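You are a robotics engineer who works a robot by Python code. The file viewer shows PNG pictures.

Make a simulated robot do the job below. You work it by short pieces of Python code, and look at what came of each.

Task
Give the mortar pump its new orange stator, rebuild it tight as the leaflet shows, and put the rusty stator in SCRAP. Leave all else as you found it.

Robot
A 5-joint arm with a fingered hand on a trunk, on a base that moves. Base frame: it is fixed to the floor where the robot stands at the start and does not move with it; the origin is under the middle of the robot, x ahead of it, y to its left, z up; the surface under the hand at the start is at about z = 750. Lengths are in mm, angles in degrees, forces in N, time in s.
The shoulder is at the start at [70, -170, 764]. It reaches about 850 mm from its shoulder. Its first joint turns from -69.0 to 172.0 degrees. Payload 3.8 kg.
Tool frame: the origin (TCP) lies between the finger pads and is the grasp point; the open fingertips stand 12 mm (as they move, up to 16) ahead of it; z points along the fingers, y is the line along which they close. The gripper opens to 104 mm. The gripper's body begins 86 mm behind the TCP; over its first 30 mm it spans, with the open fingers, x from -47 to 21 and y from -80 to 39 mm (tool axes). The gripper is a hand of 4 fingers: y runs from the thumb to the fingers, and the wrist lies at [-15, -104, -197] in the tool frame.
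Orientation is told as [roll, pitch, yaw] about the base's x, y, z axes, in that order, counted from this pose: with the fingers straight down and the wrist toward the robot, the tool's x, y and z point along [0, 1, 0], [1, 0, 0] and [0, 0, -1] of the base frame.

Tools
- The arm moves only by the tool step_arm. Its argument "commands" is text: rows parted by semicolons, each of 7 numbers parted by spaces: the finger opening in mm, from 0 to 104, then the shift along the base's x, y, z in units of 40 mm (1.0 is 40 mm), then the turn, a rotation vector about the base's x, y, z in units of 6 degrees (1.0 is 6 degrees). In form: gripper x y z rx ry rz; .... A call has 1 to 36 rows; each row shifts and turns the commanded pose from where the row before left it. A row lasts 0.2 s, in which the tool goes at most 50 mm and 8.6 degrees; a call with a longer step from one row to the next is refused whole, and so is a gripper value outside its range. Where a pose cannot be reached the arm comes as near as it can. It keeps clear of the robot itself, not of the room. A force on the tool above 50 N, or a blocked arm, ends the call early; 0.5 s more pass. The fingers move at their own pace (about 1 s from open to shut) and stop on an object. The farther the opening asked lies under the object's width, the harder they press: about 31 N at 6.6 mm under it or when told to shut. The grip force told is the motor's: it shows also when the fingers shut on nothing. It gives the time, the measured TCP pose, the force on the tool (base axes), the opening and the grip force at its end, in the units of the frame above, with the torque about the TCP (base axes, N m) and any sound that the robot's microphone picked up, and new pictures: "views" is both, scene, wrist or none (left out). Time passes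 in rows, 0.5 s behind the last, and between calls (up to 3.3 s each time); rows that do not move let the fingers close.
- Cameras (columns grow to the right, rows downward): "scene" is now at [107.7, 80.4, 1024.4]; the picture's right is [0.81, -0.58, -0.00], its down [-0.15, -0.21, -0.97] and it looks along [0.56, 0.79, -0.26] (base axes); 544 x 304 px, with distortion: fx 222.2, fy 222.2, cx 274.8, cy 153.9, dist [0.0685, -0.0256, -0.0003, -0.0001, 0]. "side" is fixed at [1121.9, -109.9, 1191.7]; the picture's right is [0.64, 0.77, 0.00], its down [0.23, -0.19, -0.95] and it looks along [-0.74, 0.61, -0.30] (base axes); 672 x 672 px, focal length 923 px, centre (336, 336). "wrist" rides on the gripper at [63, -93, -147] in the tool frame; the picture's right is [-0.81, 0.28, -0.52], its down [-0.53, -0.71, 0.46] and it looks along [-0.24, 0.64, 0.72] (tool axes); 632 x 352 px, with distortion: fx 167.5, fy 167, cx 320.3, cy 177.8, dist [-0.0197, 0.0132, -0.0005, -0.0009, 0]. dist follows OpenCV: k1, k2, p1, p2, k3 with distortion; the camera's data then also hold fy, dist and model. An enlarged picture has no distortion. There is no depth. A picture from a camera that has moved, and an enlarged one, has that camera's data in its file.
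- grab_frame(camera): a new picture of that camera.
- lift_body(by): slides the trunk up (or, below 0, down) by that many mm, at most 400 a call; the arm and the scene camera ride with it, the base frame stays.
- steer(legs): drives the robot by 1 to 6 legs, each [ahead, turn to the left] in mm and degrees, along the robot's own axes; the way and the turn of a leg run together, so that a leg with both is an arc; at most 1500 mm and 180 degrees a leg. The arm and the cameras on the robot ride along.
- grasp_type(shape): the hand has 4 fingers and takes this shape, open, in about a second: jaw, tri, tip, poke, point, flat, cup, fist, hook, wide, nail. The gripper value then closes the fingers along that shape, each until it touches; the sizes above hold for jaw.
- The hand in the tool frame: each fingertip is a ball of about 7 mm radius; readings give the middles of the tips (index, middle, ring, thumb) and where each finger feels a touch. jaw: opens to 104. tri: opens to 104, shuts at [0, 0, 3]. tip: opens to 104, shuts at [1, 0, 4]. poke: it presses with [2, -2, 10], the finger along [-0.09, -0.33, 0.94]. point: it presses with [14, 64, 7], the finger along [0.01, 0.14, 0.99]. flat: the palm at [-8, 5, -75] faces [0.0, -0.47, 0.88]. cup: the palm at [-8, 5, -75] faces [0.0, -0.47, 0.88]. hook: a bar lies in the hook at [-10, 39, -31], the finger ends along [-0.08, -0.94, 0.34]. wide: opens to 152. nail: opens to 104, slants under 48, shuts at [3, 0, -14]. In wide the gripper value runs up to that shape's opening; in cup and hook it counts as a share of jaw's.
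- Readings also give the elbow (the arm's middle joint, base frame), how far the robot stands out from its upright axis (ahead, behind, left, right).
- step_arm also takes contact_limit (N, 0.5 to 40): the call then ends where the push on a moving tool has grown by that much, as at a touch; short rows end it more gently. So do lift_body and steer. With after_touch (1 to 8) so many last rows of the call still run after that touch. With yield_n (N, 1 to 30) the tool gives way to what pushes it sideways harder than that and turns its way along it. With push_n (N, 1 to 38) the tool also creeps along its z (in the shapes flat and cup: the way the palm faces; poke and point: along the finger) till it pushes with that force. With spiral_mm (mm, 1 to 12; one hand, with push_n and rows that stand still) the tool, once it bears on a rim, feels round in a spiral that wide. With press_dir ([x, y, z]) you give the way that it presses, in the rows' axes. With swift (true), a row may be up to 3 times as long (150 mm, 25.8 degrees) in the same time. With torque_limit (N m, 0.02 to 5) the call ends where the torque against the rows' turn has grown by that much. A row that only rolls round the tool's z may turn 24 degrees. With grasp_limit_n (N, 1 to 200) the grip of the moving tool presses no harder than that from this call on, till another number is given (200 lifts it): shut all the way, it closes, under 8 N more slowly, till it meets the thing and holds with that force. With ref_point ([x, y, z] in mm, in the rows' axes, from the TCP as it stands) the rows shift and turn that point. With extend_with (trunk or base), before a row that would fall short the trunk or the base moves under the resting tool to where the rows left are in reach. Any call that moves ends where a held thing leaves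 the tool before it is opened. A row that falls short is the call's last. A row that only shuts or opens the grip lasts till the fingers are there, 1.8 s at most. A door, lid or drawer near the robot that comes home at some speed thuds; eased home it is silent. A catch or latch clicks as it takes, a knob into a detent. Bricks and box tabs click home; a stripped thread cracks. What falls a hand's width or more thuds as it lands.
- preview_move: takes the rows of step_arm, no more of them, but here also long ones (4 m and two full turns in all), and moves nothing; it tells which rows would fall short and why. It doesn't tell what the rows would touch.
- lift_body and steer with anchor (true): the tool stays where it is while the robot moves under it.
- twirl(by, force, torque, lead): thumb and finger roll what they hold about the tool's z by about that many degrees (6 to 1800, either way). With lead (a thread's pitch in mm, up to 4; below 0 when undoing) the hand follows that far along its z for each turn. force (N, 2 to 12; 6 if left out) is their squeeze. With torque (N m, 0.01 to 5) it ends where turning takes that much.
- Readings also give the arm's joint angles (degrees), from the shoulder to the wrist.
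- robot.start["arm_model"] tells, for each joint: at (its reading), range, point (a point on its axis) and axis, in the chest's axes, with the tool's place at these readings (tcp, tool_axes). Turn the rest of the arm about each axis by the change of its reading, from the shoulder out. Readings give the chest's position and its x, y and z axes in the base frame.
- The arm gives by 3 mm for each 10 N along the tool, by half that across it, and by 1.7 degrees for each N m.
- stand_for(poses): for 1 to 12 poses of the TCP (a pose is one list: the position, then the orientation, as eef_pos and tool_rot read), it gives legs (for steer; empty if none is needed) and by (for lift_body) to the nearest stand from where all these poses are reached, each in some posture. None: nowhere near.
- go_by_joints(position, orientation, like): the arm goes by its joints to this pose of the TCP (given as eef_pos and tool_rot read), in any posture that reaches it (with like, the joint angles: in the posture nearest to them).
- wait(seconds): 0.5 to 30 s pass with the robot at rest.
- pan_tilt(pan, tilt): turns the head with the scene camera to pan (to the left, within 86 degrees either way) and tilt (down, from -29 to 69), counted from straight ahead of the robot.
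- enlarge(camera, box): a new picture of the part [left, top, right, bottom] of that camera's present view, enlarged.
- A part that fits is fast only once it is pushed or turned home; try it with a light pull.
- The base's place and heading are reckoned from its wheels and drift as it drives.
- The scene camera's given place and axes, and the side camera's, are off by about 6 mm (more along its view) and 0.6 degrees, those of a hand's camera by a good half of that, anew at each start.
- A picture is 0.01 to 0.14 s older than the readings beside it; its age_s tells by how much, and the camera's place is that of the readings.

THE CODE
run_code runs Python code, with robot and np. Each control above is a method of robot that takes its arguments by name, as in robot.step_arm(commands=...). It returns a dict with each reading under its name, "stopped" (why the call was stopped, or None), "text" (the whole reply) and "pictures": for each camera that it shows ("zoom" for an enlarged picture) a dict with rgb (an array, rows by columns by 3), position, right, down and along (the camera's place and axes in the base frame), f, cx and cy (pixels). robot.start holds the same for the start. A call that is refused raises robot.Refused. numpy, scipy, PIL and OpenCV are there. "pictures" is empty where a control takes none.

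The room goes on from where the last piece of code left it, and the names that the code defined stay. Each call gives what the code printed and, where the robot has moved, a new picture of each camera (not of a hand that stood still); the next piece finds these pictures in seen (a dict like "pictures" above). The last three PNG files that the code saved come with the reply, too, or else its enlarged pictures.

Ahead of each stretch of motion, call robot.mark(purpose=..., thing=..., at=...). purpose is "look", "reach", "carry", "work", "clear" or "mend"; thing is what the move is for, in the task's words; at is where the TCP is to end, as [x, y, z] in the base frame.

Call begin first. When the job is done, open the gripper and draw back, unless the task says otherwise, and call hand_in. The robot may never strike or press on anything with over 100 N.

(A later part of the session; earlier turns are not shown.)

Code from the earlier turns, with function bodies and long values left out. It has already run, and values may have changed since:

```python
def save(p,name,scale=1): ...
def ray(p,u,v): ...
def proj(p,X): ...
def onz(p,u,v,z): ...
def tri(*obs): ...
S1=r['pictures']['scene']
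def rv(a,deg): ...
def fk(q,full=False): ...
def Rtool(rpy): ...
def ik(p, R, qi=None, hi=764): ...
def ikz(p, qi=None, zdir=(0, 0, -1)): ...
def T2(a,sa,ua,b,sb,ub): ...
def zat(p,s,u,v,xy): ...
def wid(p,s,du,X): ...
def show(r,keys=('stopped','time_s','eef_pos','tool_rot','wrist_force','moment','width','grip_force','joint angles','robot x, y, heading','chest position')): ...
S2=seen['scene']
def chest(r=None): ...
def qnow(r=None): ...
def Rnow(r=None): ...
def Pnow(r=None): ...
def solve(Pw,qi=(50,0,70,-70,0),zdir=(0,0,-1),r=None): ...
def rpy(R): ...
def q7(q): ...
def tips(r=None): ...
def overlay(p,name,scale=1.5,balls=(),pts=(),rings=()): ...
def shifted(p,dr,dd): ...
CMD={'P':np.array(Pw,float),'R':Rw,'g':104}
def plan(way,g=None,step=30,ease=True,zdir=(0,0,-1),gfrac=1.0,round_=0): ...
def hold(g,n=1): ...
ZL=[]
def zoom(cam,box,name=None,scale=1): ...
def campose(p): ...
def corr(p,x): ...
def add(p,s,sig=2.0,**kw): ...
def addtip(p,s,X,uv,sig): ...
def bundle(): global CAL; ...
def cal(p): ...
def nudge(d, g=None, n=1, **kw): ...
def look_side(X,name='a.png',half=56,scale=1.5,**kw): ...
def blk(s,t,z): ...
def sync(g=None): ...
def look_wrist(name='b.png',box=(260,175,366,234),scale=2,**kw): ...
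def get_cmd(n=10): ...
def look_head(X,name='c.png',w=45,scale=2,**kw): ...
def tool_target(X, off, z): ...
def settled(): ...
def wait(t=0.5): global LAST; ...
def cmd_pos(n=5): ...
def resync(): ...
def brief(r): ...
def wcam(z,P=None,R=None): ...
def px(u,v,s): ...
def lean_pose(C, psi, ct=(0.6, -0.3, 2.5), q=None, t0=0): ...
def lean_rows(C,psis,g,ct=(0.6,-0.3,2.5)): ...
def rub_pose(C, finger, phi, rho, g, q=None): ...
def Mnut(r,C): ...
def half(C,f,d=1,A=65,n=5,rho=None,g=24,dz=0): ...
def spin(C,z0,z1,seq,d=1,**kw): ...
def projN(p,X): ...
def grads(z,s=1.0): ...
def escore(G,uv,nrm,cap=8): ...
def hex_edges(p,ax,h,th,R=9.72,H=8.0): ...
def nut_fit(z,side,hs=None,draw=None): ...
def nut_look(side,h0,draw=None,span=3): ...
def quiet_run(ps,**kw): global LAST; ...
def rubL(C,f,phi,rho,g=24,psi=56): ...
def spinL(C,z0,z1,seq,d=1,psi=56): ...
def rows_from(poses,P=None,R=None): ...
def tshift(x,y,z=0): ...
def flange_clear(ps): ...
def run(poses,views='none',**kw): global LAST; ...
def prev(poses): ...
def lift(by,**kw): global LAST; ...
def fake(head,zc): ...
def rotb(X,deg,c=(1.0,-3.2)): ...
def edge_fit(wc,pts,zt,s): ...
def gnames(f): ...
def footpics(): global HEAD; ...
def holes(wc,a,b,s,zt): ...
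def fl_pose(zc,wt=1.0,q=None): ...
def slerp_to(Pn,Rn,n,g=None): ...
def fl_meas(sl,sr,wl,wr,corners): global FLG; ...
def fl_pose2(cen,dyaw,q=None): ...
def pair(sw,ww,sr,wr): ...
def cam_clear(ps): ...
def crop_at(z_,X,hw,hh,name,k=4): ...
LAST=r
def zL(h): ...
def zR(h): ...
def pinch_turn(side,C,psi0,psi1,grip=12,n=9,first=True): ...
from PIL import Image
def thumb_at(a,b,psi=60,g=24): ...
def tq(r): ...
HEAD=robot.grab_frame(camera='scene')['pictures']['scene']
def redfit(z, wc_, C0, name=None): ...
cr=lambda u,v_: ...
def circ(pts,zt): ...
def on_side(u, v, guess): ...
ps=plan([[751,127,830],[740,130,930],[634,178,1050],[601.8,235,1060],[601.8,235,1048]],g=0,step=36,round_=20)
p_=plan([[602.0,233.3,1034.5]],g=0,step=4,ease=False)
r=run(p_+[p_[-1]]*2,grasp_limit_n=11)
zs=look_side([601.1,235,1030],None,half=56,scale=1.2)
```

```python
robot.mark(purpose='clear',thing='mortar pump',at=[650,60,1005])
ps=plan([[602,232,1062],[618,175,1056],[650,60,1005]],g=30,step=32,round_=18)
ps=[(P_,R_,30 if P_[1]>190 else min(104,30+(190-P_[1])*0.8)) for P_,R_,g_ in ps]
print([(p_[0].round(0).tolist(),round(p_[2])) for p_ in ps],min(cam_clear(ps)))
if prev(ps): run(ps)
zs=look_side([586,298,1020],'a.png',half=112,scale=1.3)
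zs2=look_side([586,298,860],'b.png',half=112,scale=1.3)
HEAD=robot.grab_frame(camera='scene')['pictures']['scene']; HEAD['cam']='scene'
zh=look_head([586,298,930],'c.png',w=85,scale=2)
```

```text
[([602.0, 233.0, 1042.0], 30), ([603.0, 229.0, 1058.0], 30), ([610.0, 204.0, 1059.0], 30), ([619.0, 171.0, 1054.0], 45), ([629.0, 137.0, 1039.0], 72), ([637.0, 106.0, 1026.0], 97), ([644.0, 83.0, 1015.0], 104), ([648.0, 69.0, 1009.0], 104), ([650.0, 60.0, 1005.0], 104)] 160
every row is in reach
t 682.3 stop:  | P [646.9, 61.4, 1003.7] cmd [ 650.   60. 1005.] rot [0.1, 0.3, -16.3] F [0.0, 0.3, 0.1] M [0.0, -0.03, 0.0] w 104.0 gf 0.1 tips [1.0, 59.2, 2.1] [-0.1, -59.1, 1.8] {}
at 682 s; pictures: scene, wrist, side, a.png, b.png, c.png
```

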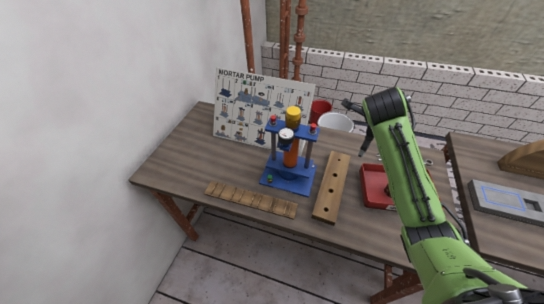

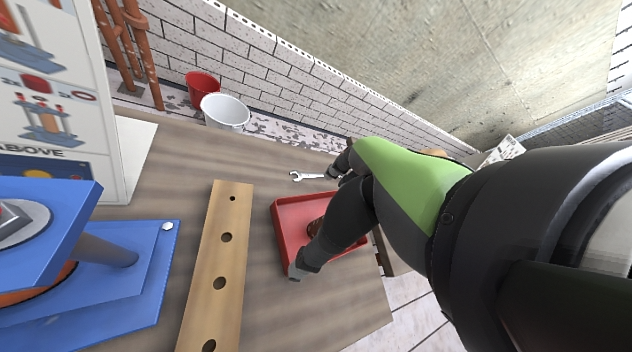

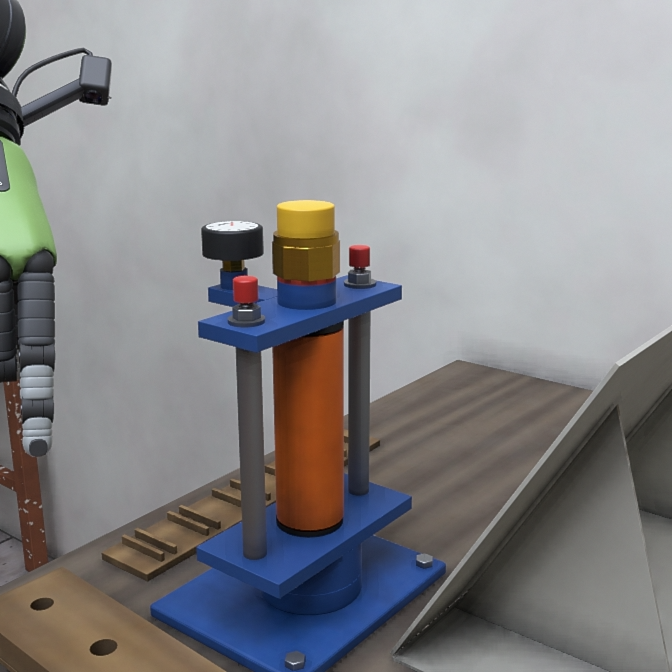

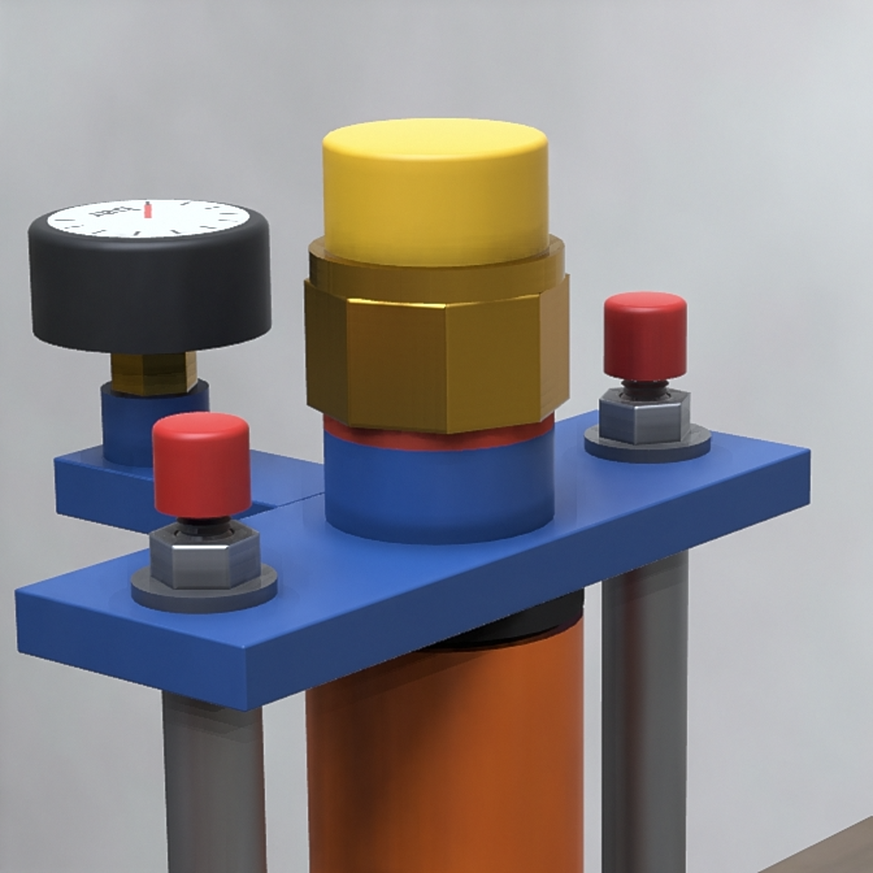

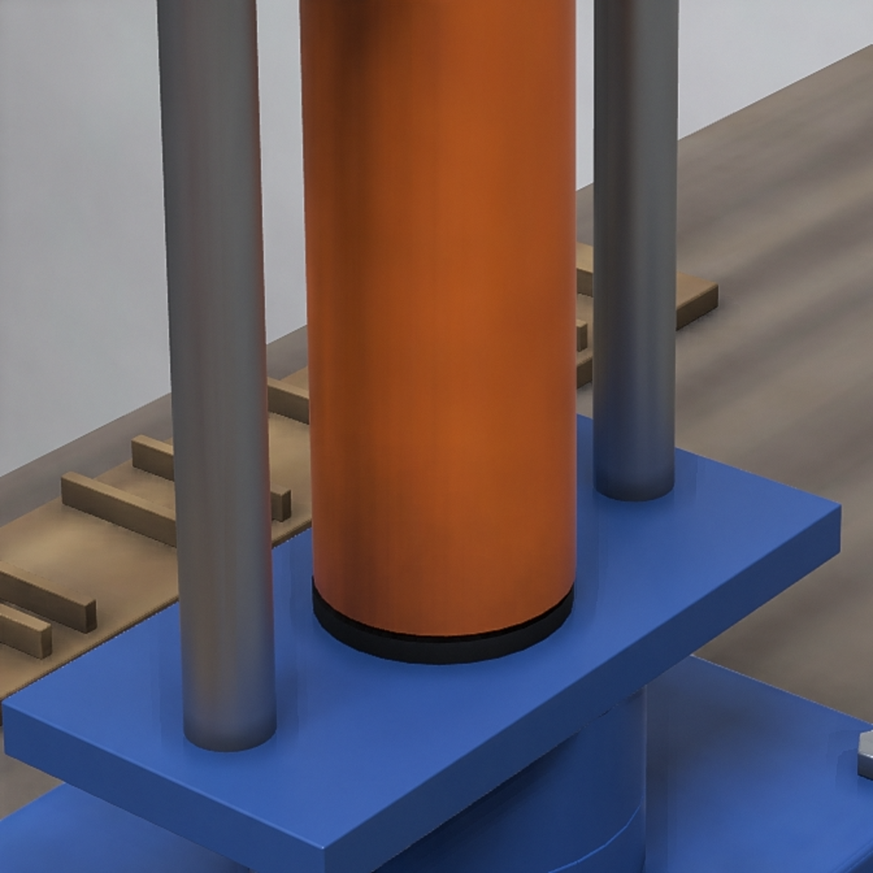

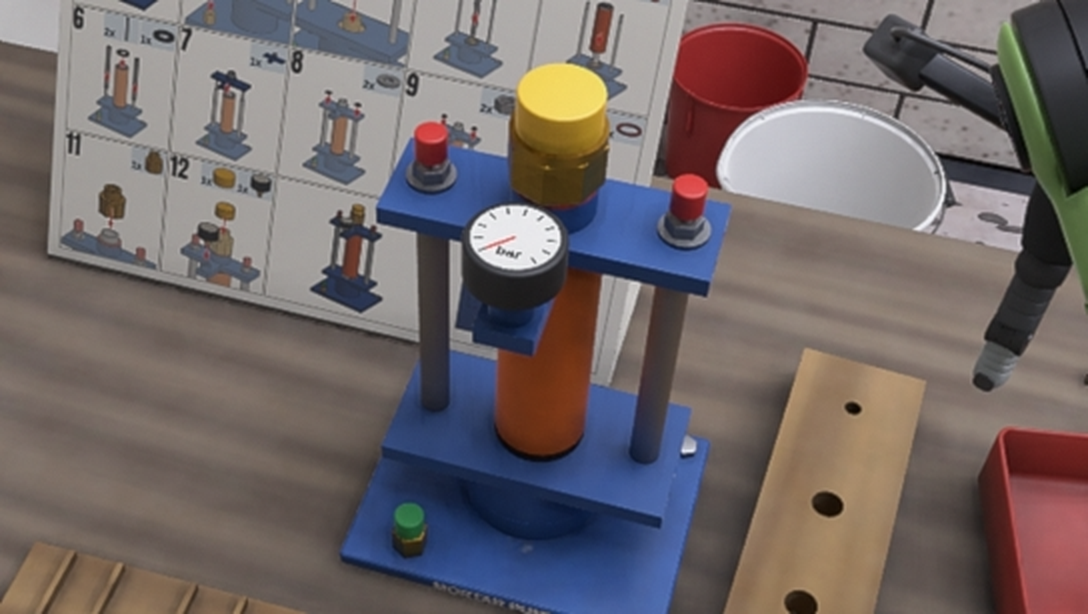

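```python
print(nut_look('R',0.1,None,span=0.8),nut_look('L',-0.2,None,span=0.8))
a0=robot.start['pictures']['side']['rgb']; a1=robot.grab_frame(camera='side')['pictures']['side']['rgb']
d_=np.clip(np.abs(a0.astype(int)-a1.astype(int))*3,0,255).astype(np.uint8)
Image.fromarray(np.hstack([a0,d_])).save('a.png')
zw=look_wrist('b.png',[250,150,410,290],1.5)
first=[z_ for z_ in [S1,S2] if isinstance(z_,dict) and 'rgb' in z_]
ims=[z_['rgb'] for z_ in first]+[HEAD['rgb']]
ims=[i_ for i_ in ims if i_.shape==HEAD['rgb'].shape]
Image.fromarray(np.vstack(ims)).resize((816,456*len(ims))).save('c.png'); print(len(ims))
```

```text
(np.float64(0.05), np.float64(52.0), np.float64(2.72)) (np.float64(-0.05), np.float64(7.5), np.float64(2.69))
3
at 682 s; pictures: a.png, b.png, c.png
```

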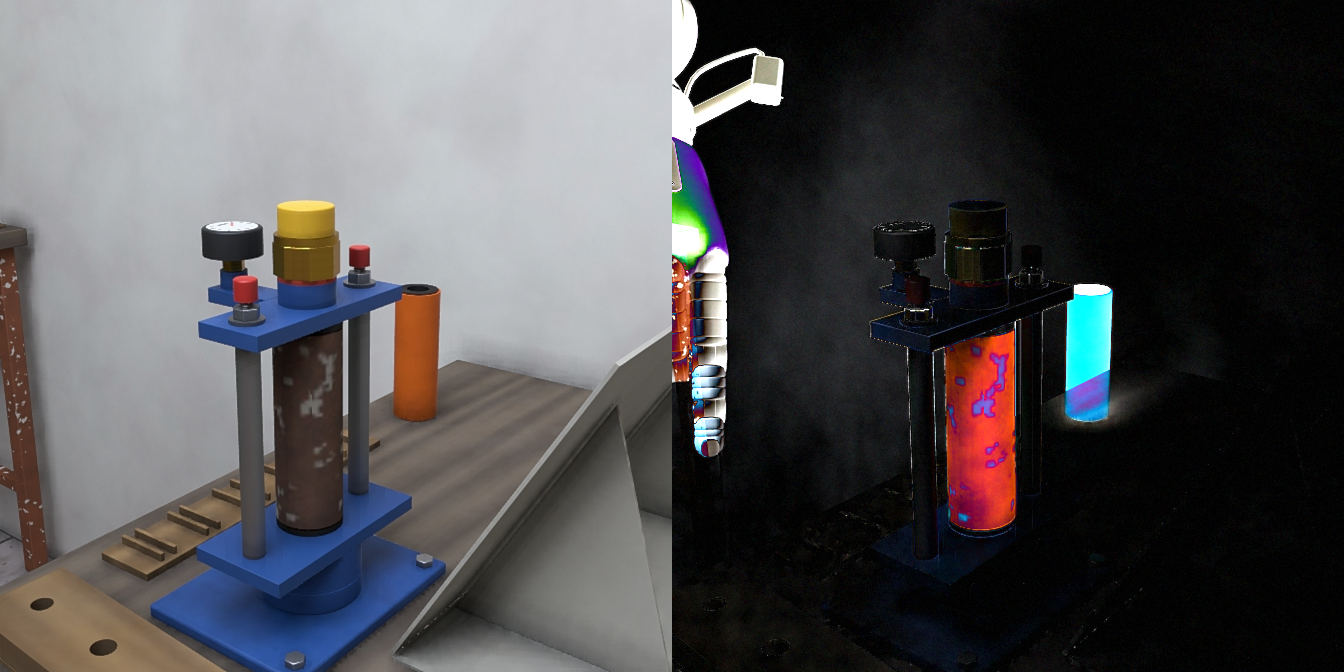

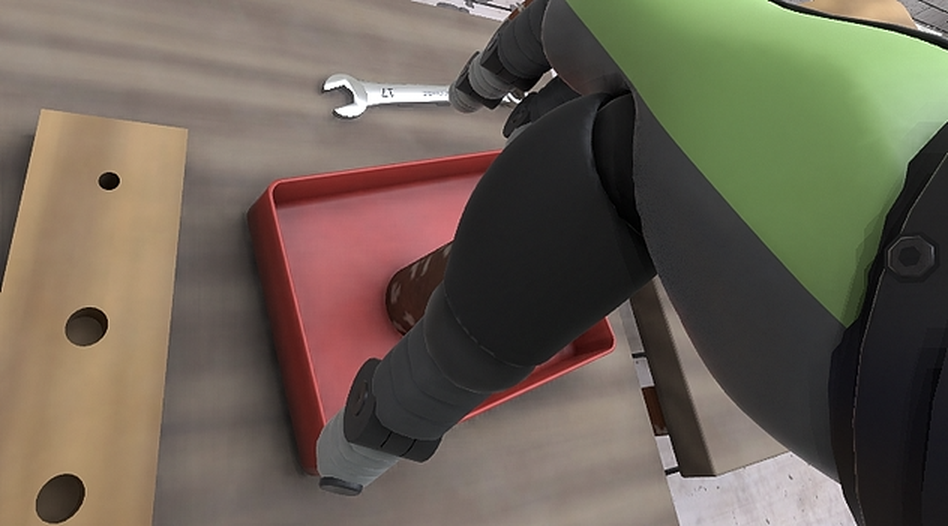

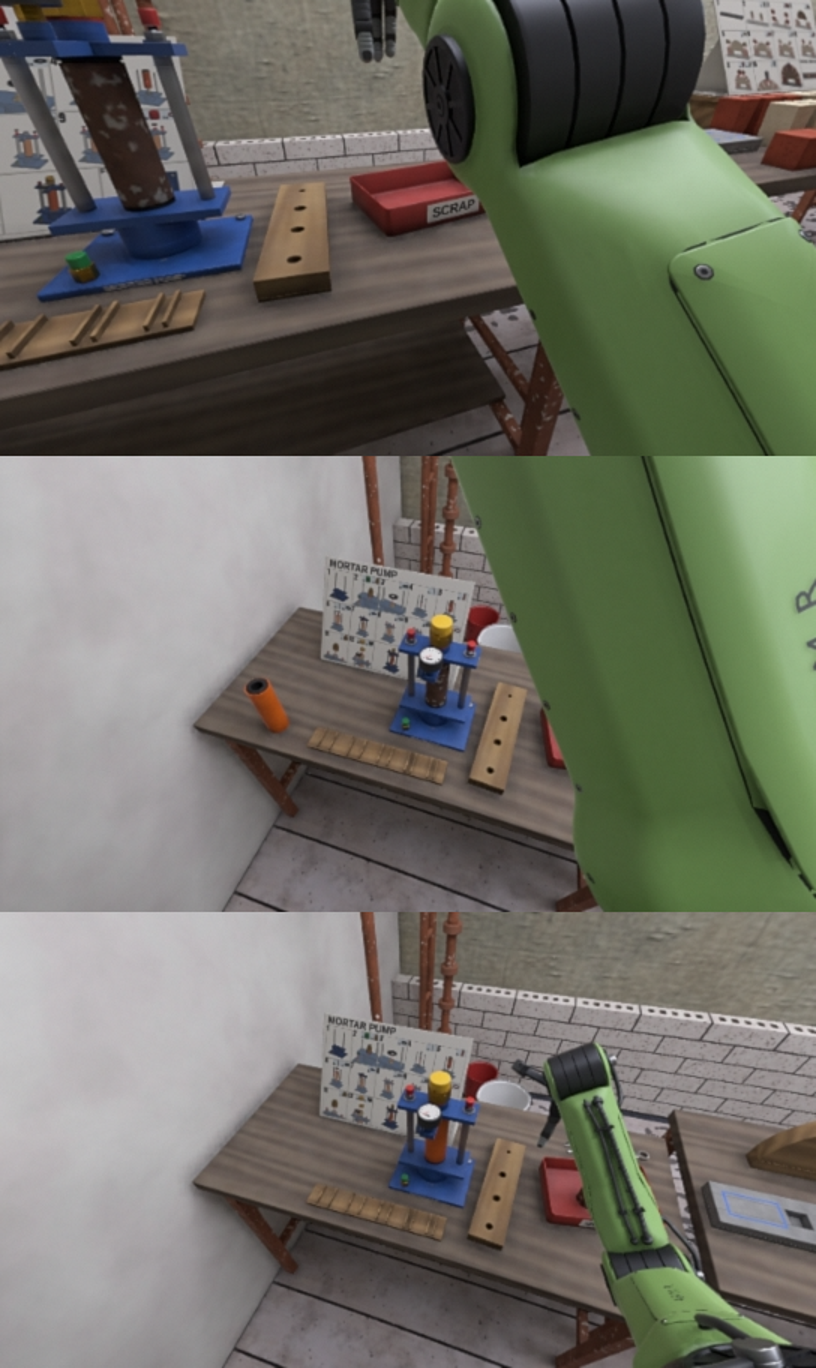

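```python
r=robot.enlarge(camera='scene',box=[262,98,316,128]); Image.fromarray(r['pictures']['zoom']['rgb']).resize((1088,604),Image.LANCZOS).save('a.png')
r=robot.enlarge(camera='wrist',box=[0,50,130,190]); Image.fromarray(r['pictures']['zoom']['rgb']).save('b.png')
import glob
fs=sorted(glob.glob('pics/*')); print(len(fs),fs[:10])
idx=[i for i,z_ in enumerate(ZL) if z_['cam']=='scene']; print(idx)
th=[np.array(Image.fromarray(ZL[i]['rgb']).resize((272,152))) for i in idx[:36]]
while len(th)%6: th.append(np.zeros_like(th[0]))
Image.fromarray(np.vstack([np.hstack(th[i:i+6]) for i in range(0,len(th),6)])).save('c.png')
```

```text
1902 ['pics/000_scene.json', 'pics/000_scene.png', 'pics/000_side.json', 'pics/000_side.png', 'pics/000_wrist.json', 'pics/000_wrist.png', 'pics/001_scene.json', 'pics/001_scene.png', 'pics/001_side.json', 'pics/001_side.png']
[3, 14, 17, 71, 108, 120, 121, 122, 123, 124, 125, 126, 127, 128, 130, 141, 144, 146, 149, 150, 154, 156, 159, 170, 172, 174, 177, 182, 185, 188, 191, 203, 239, 314, 315, 336]
at 682 s; pictures: a.png, b.png, c.png
```

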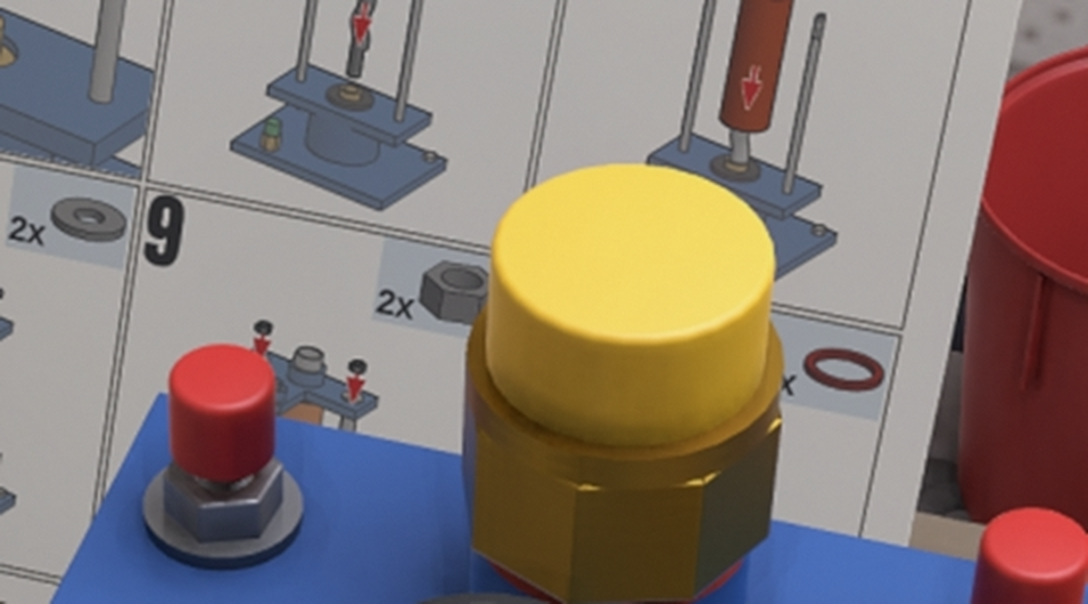

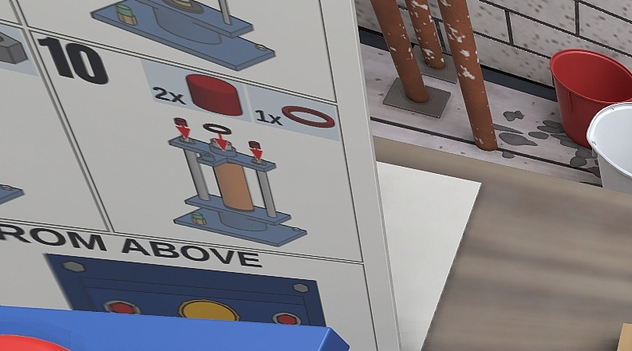

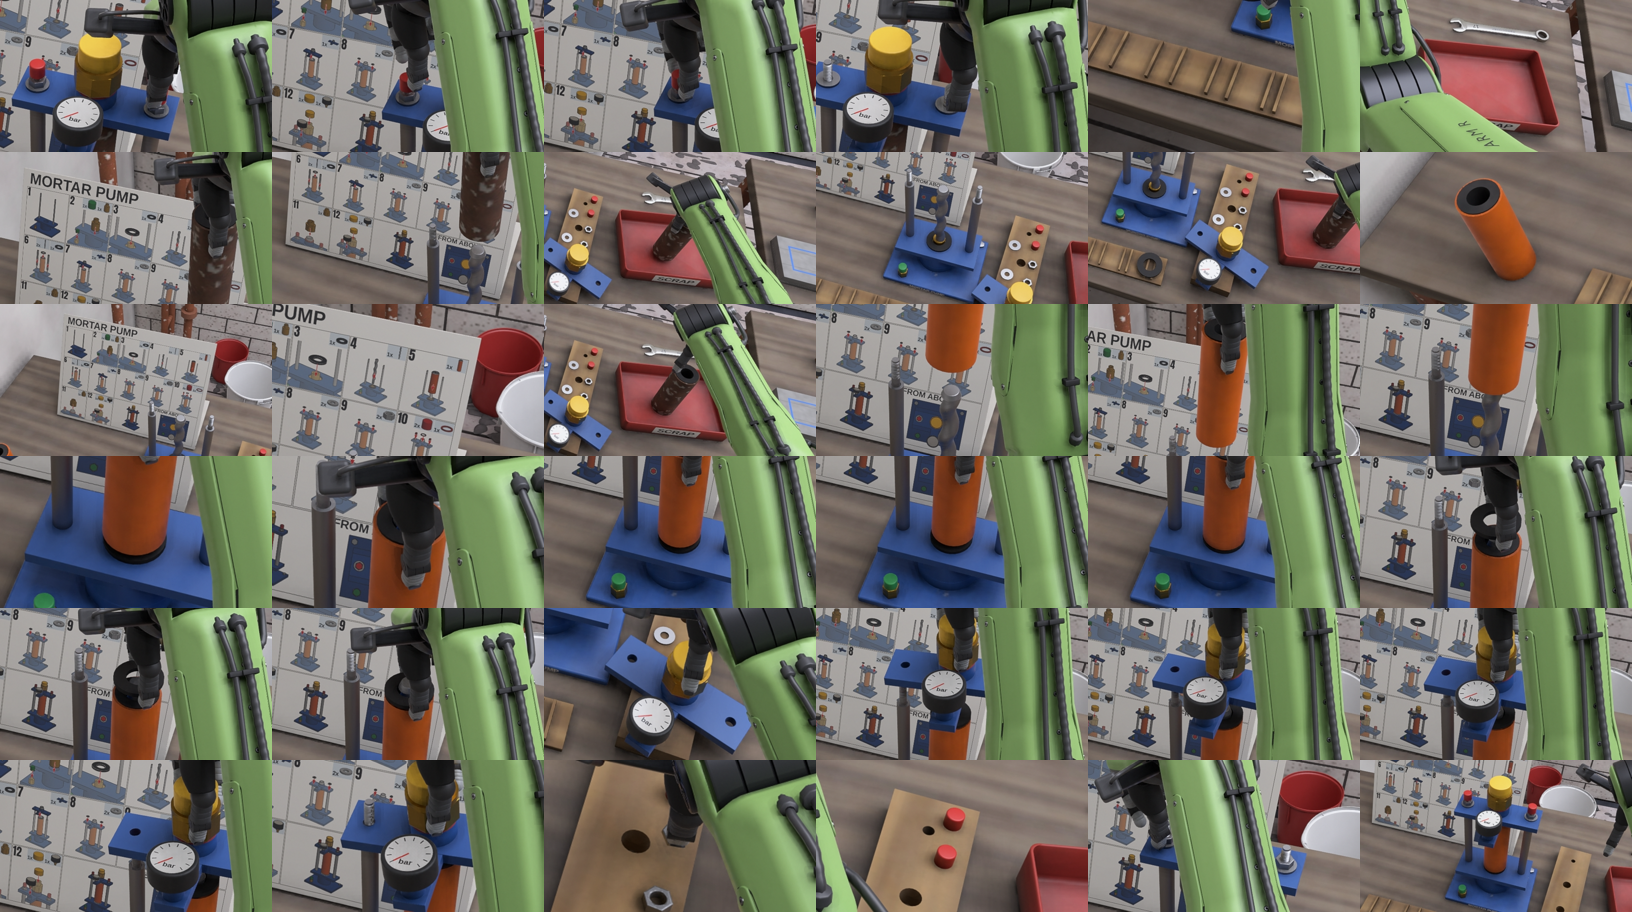

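Request:
hand_in()

```text
Handed in.
```

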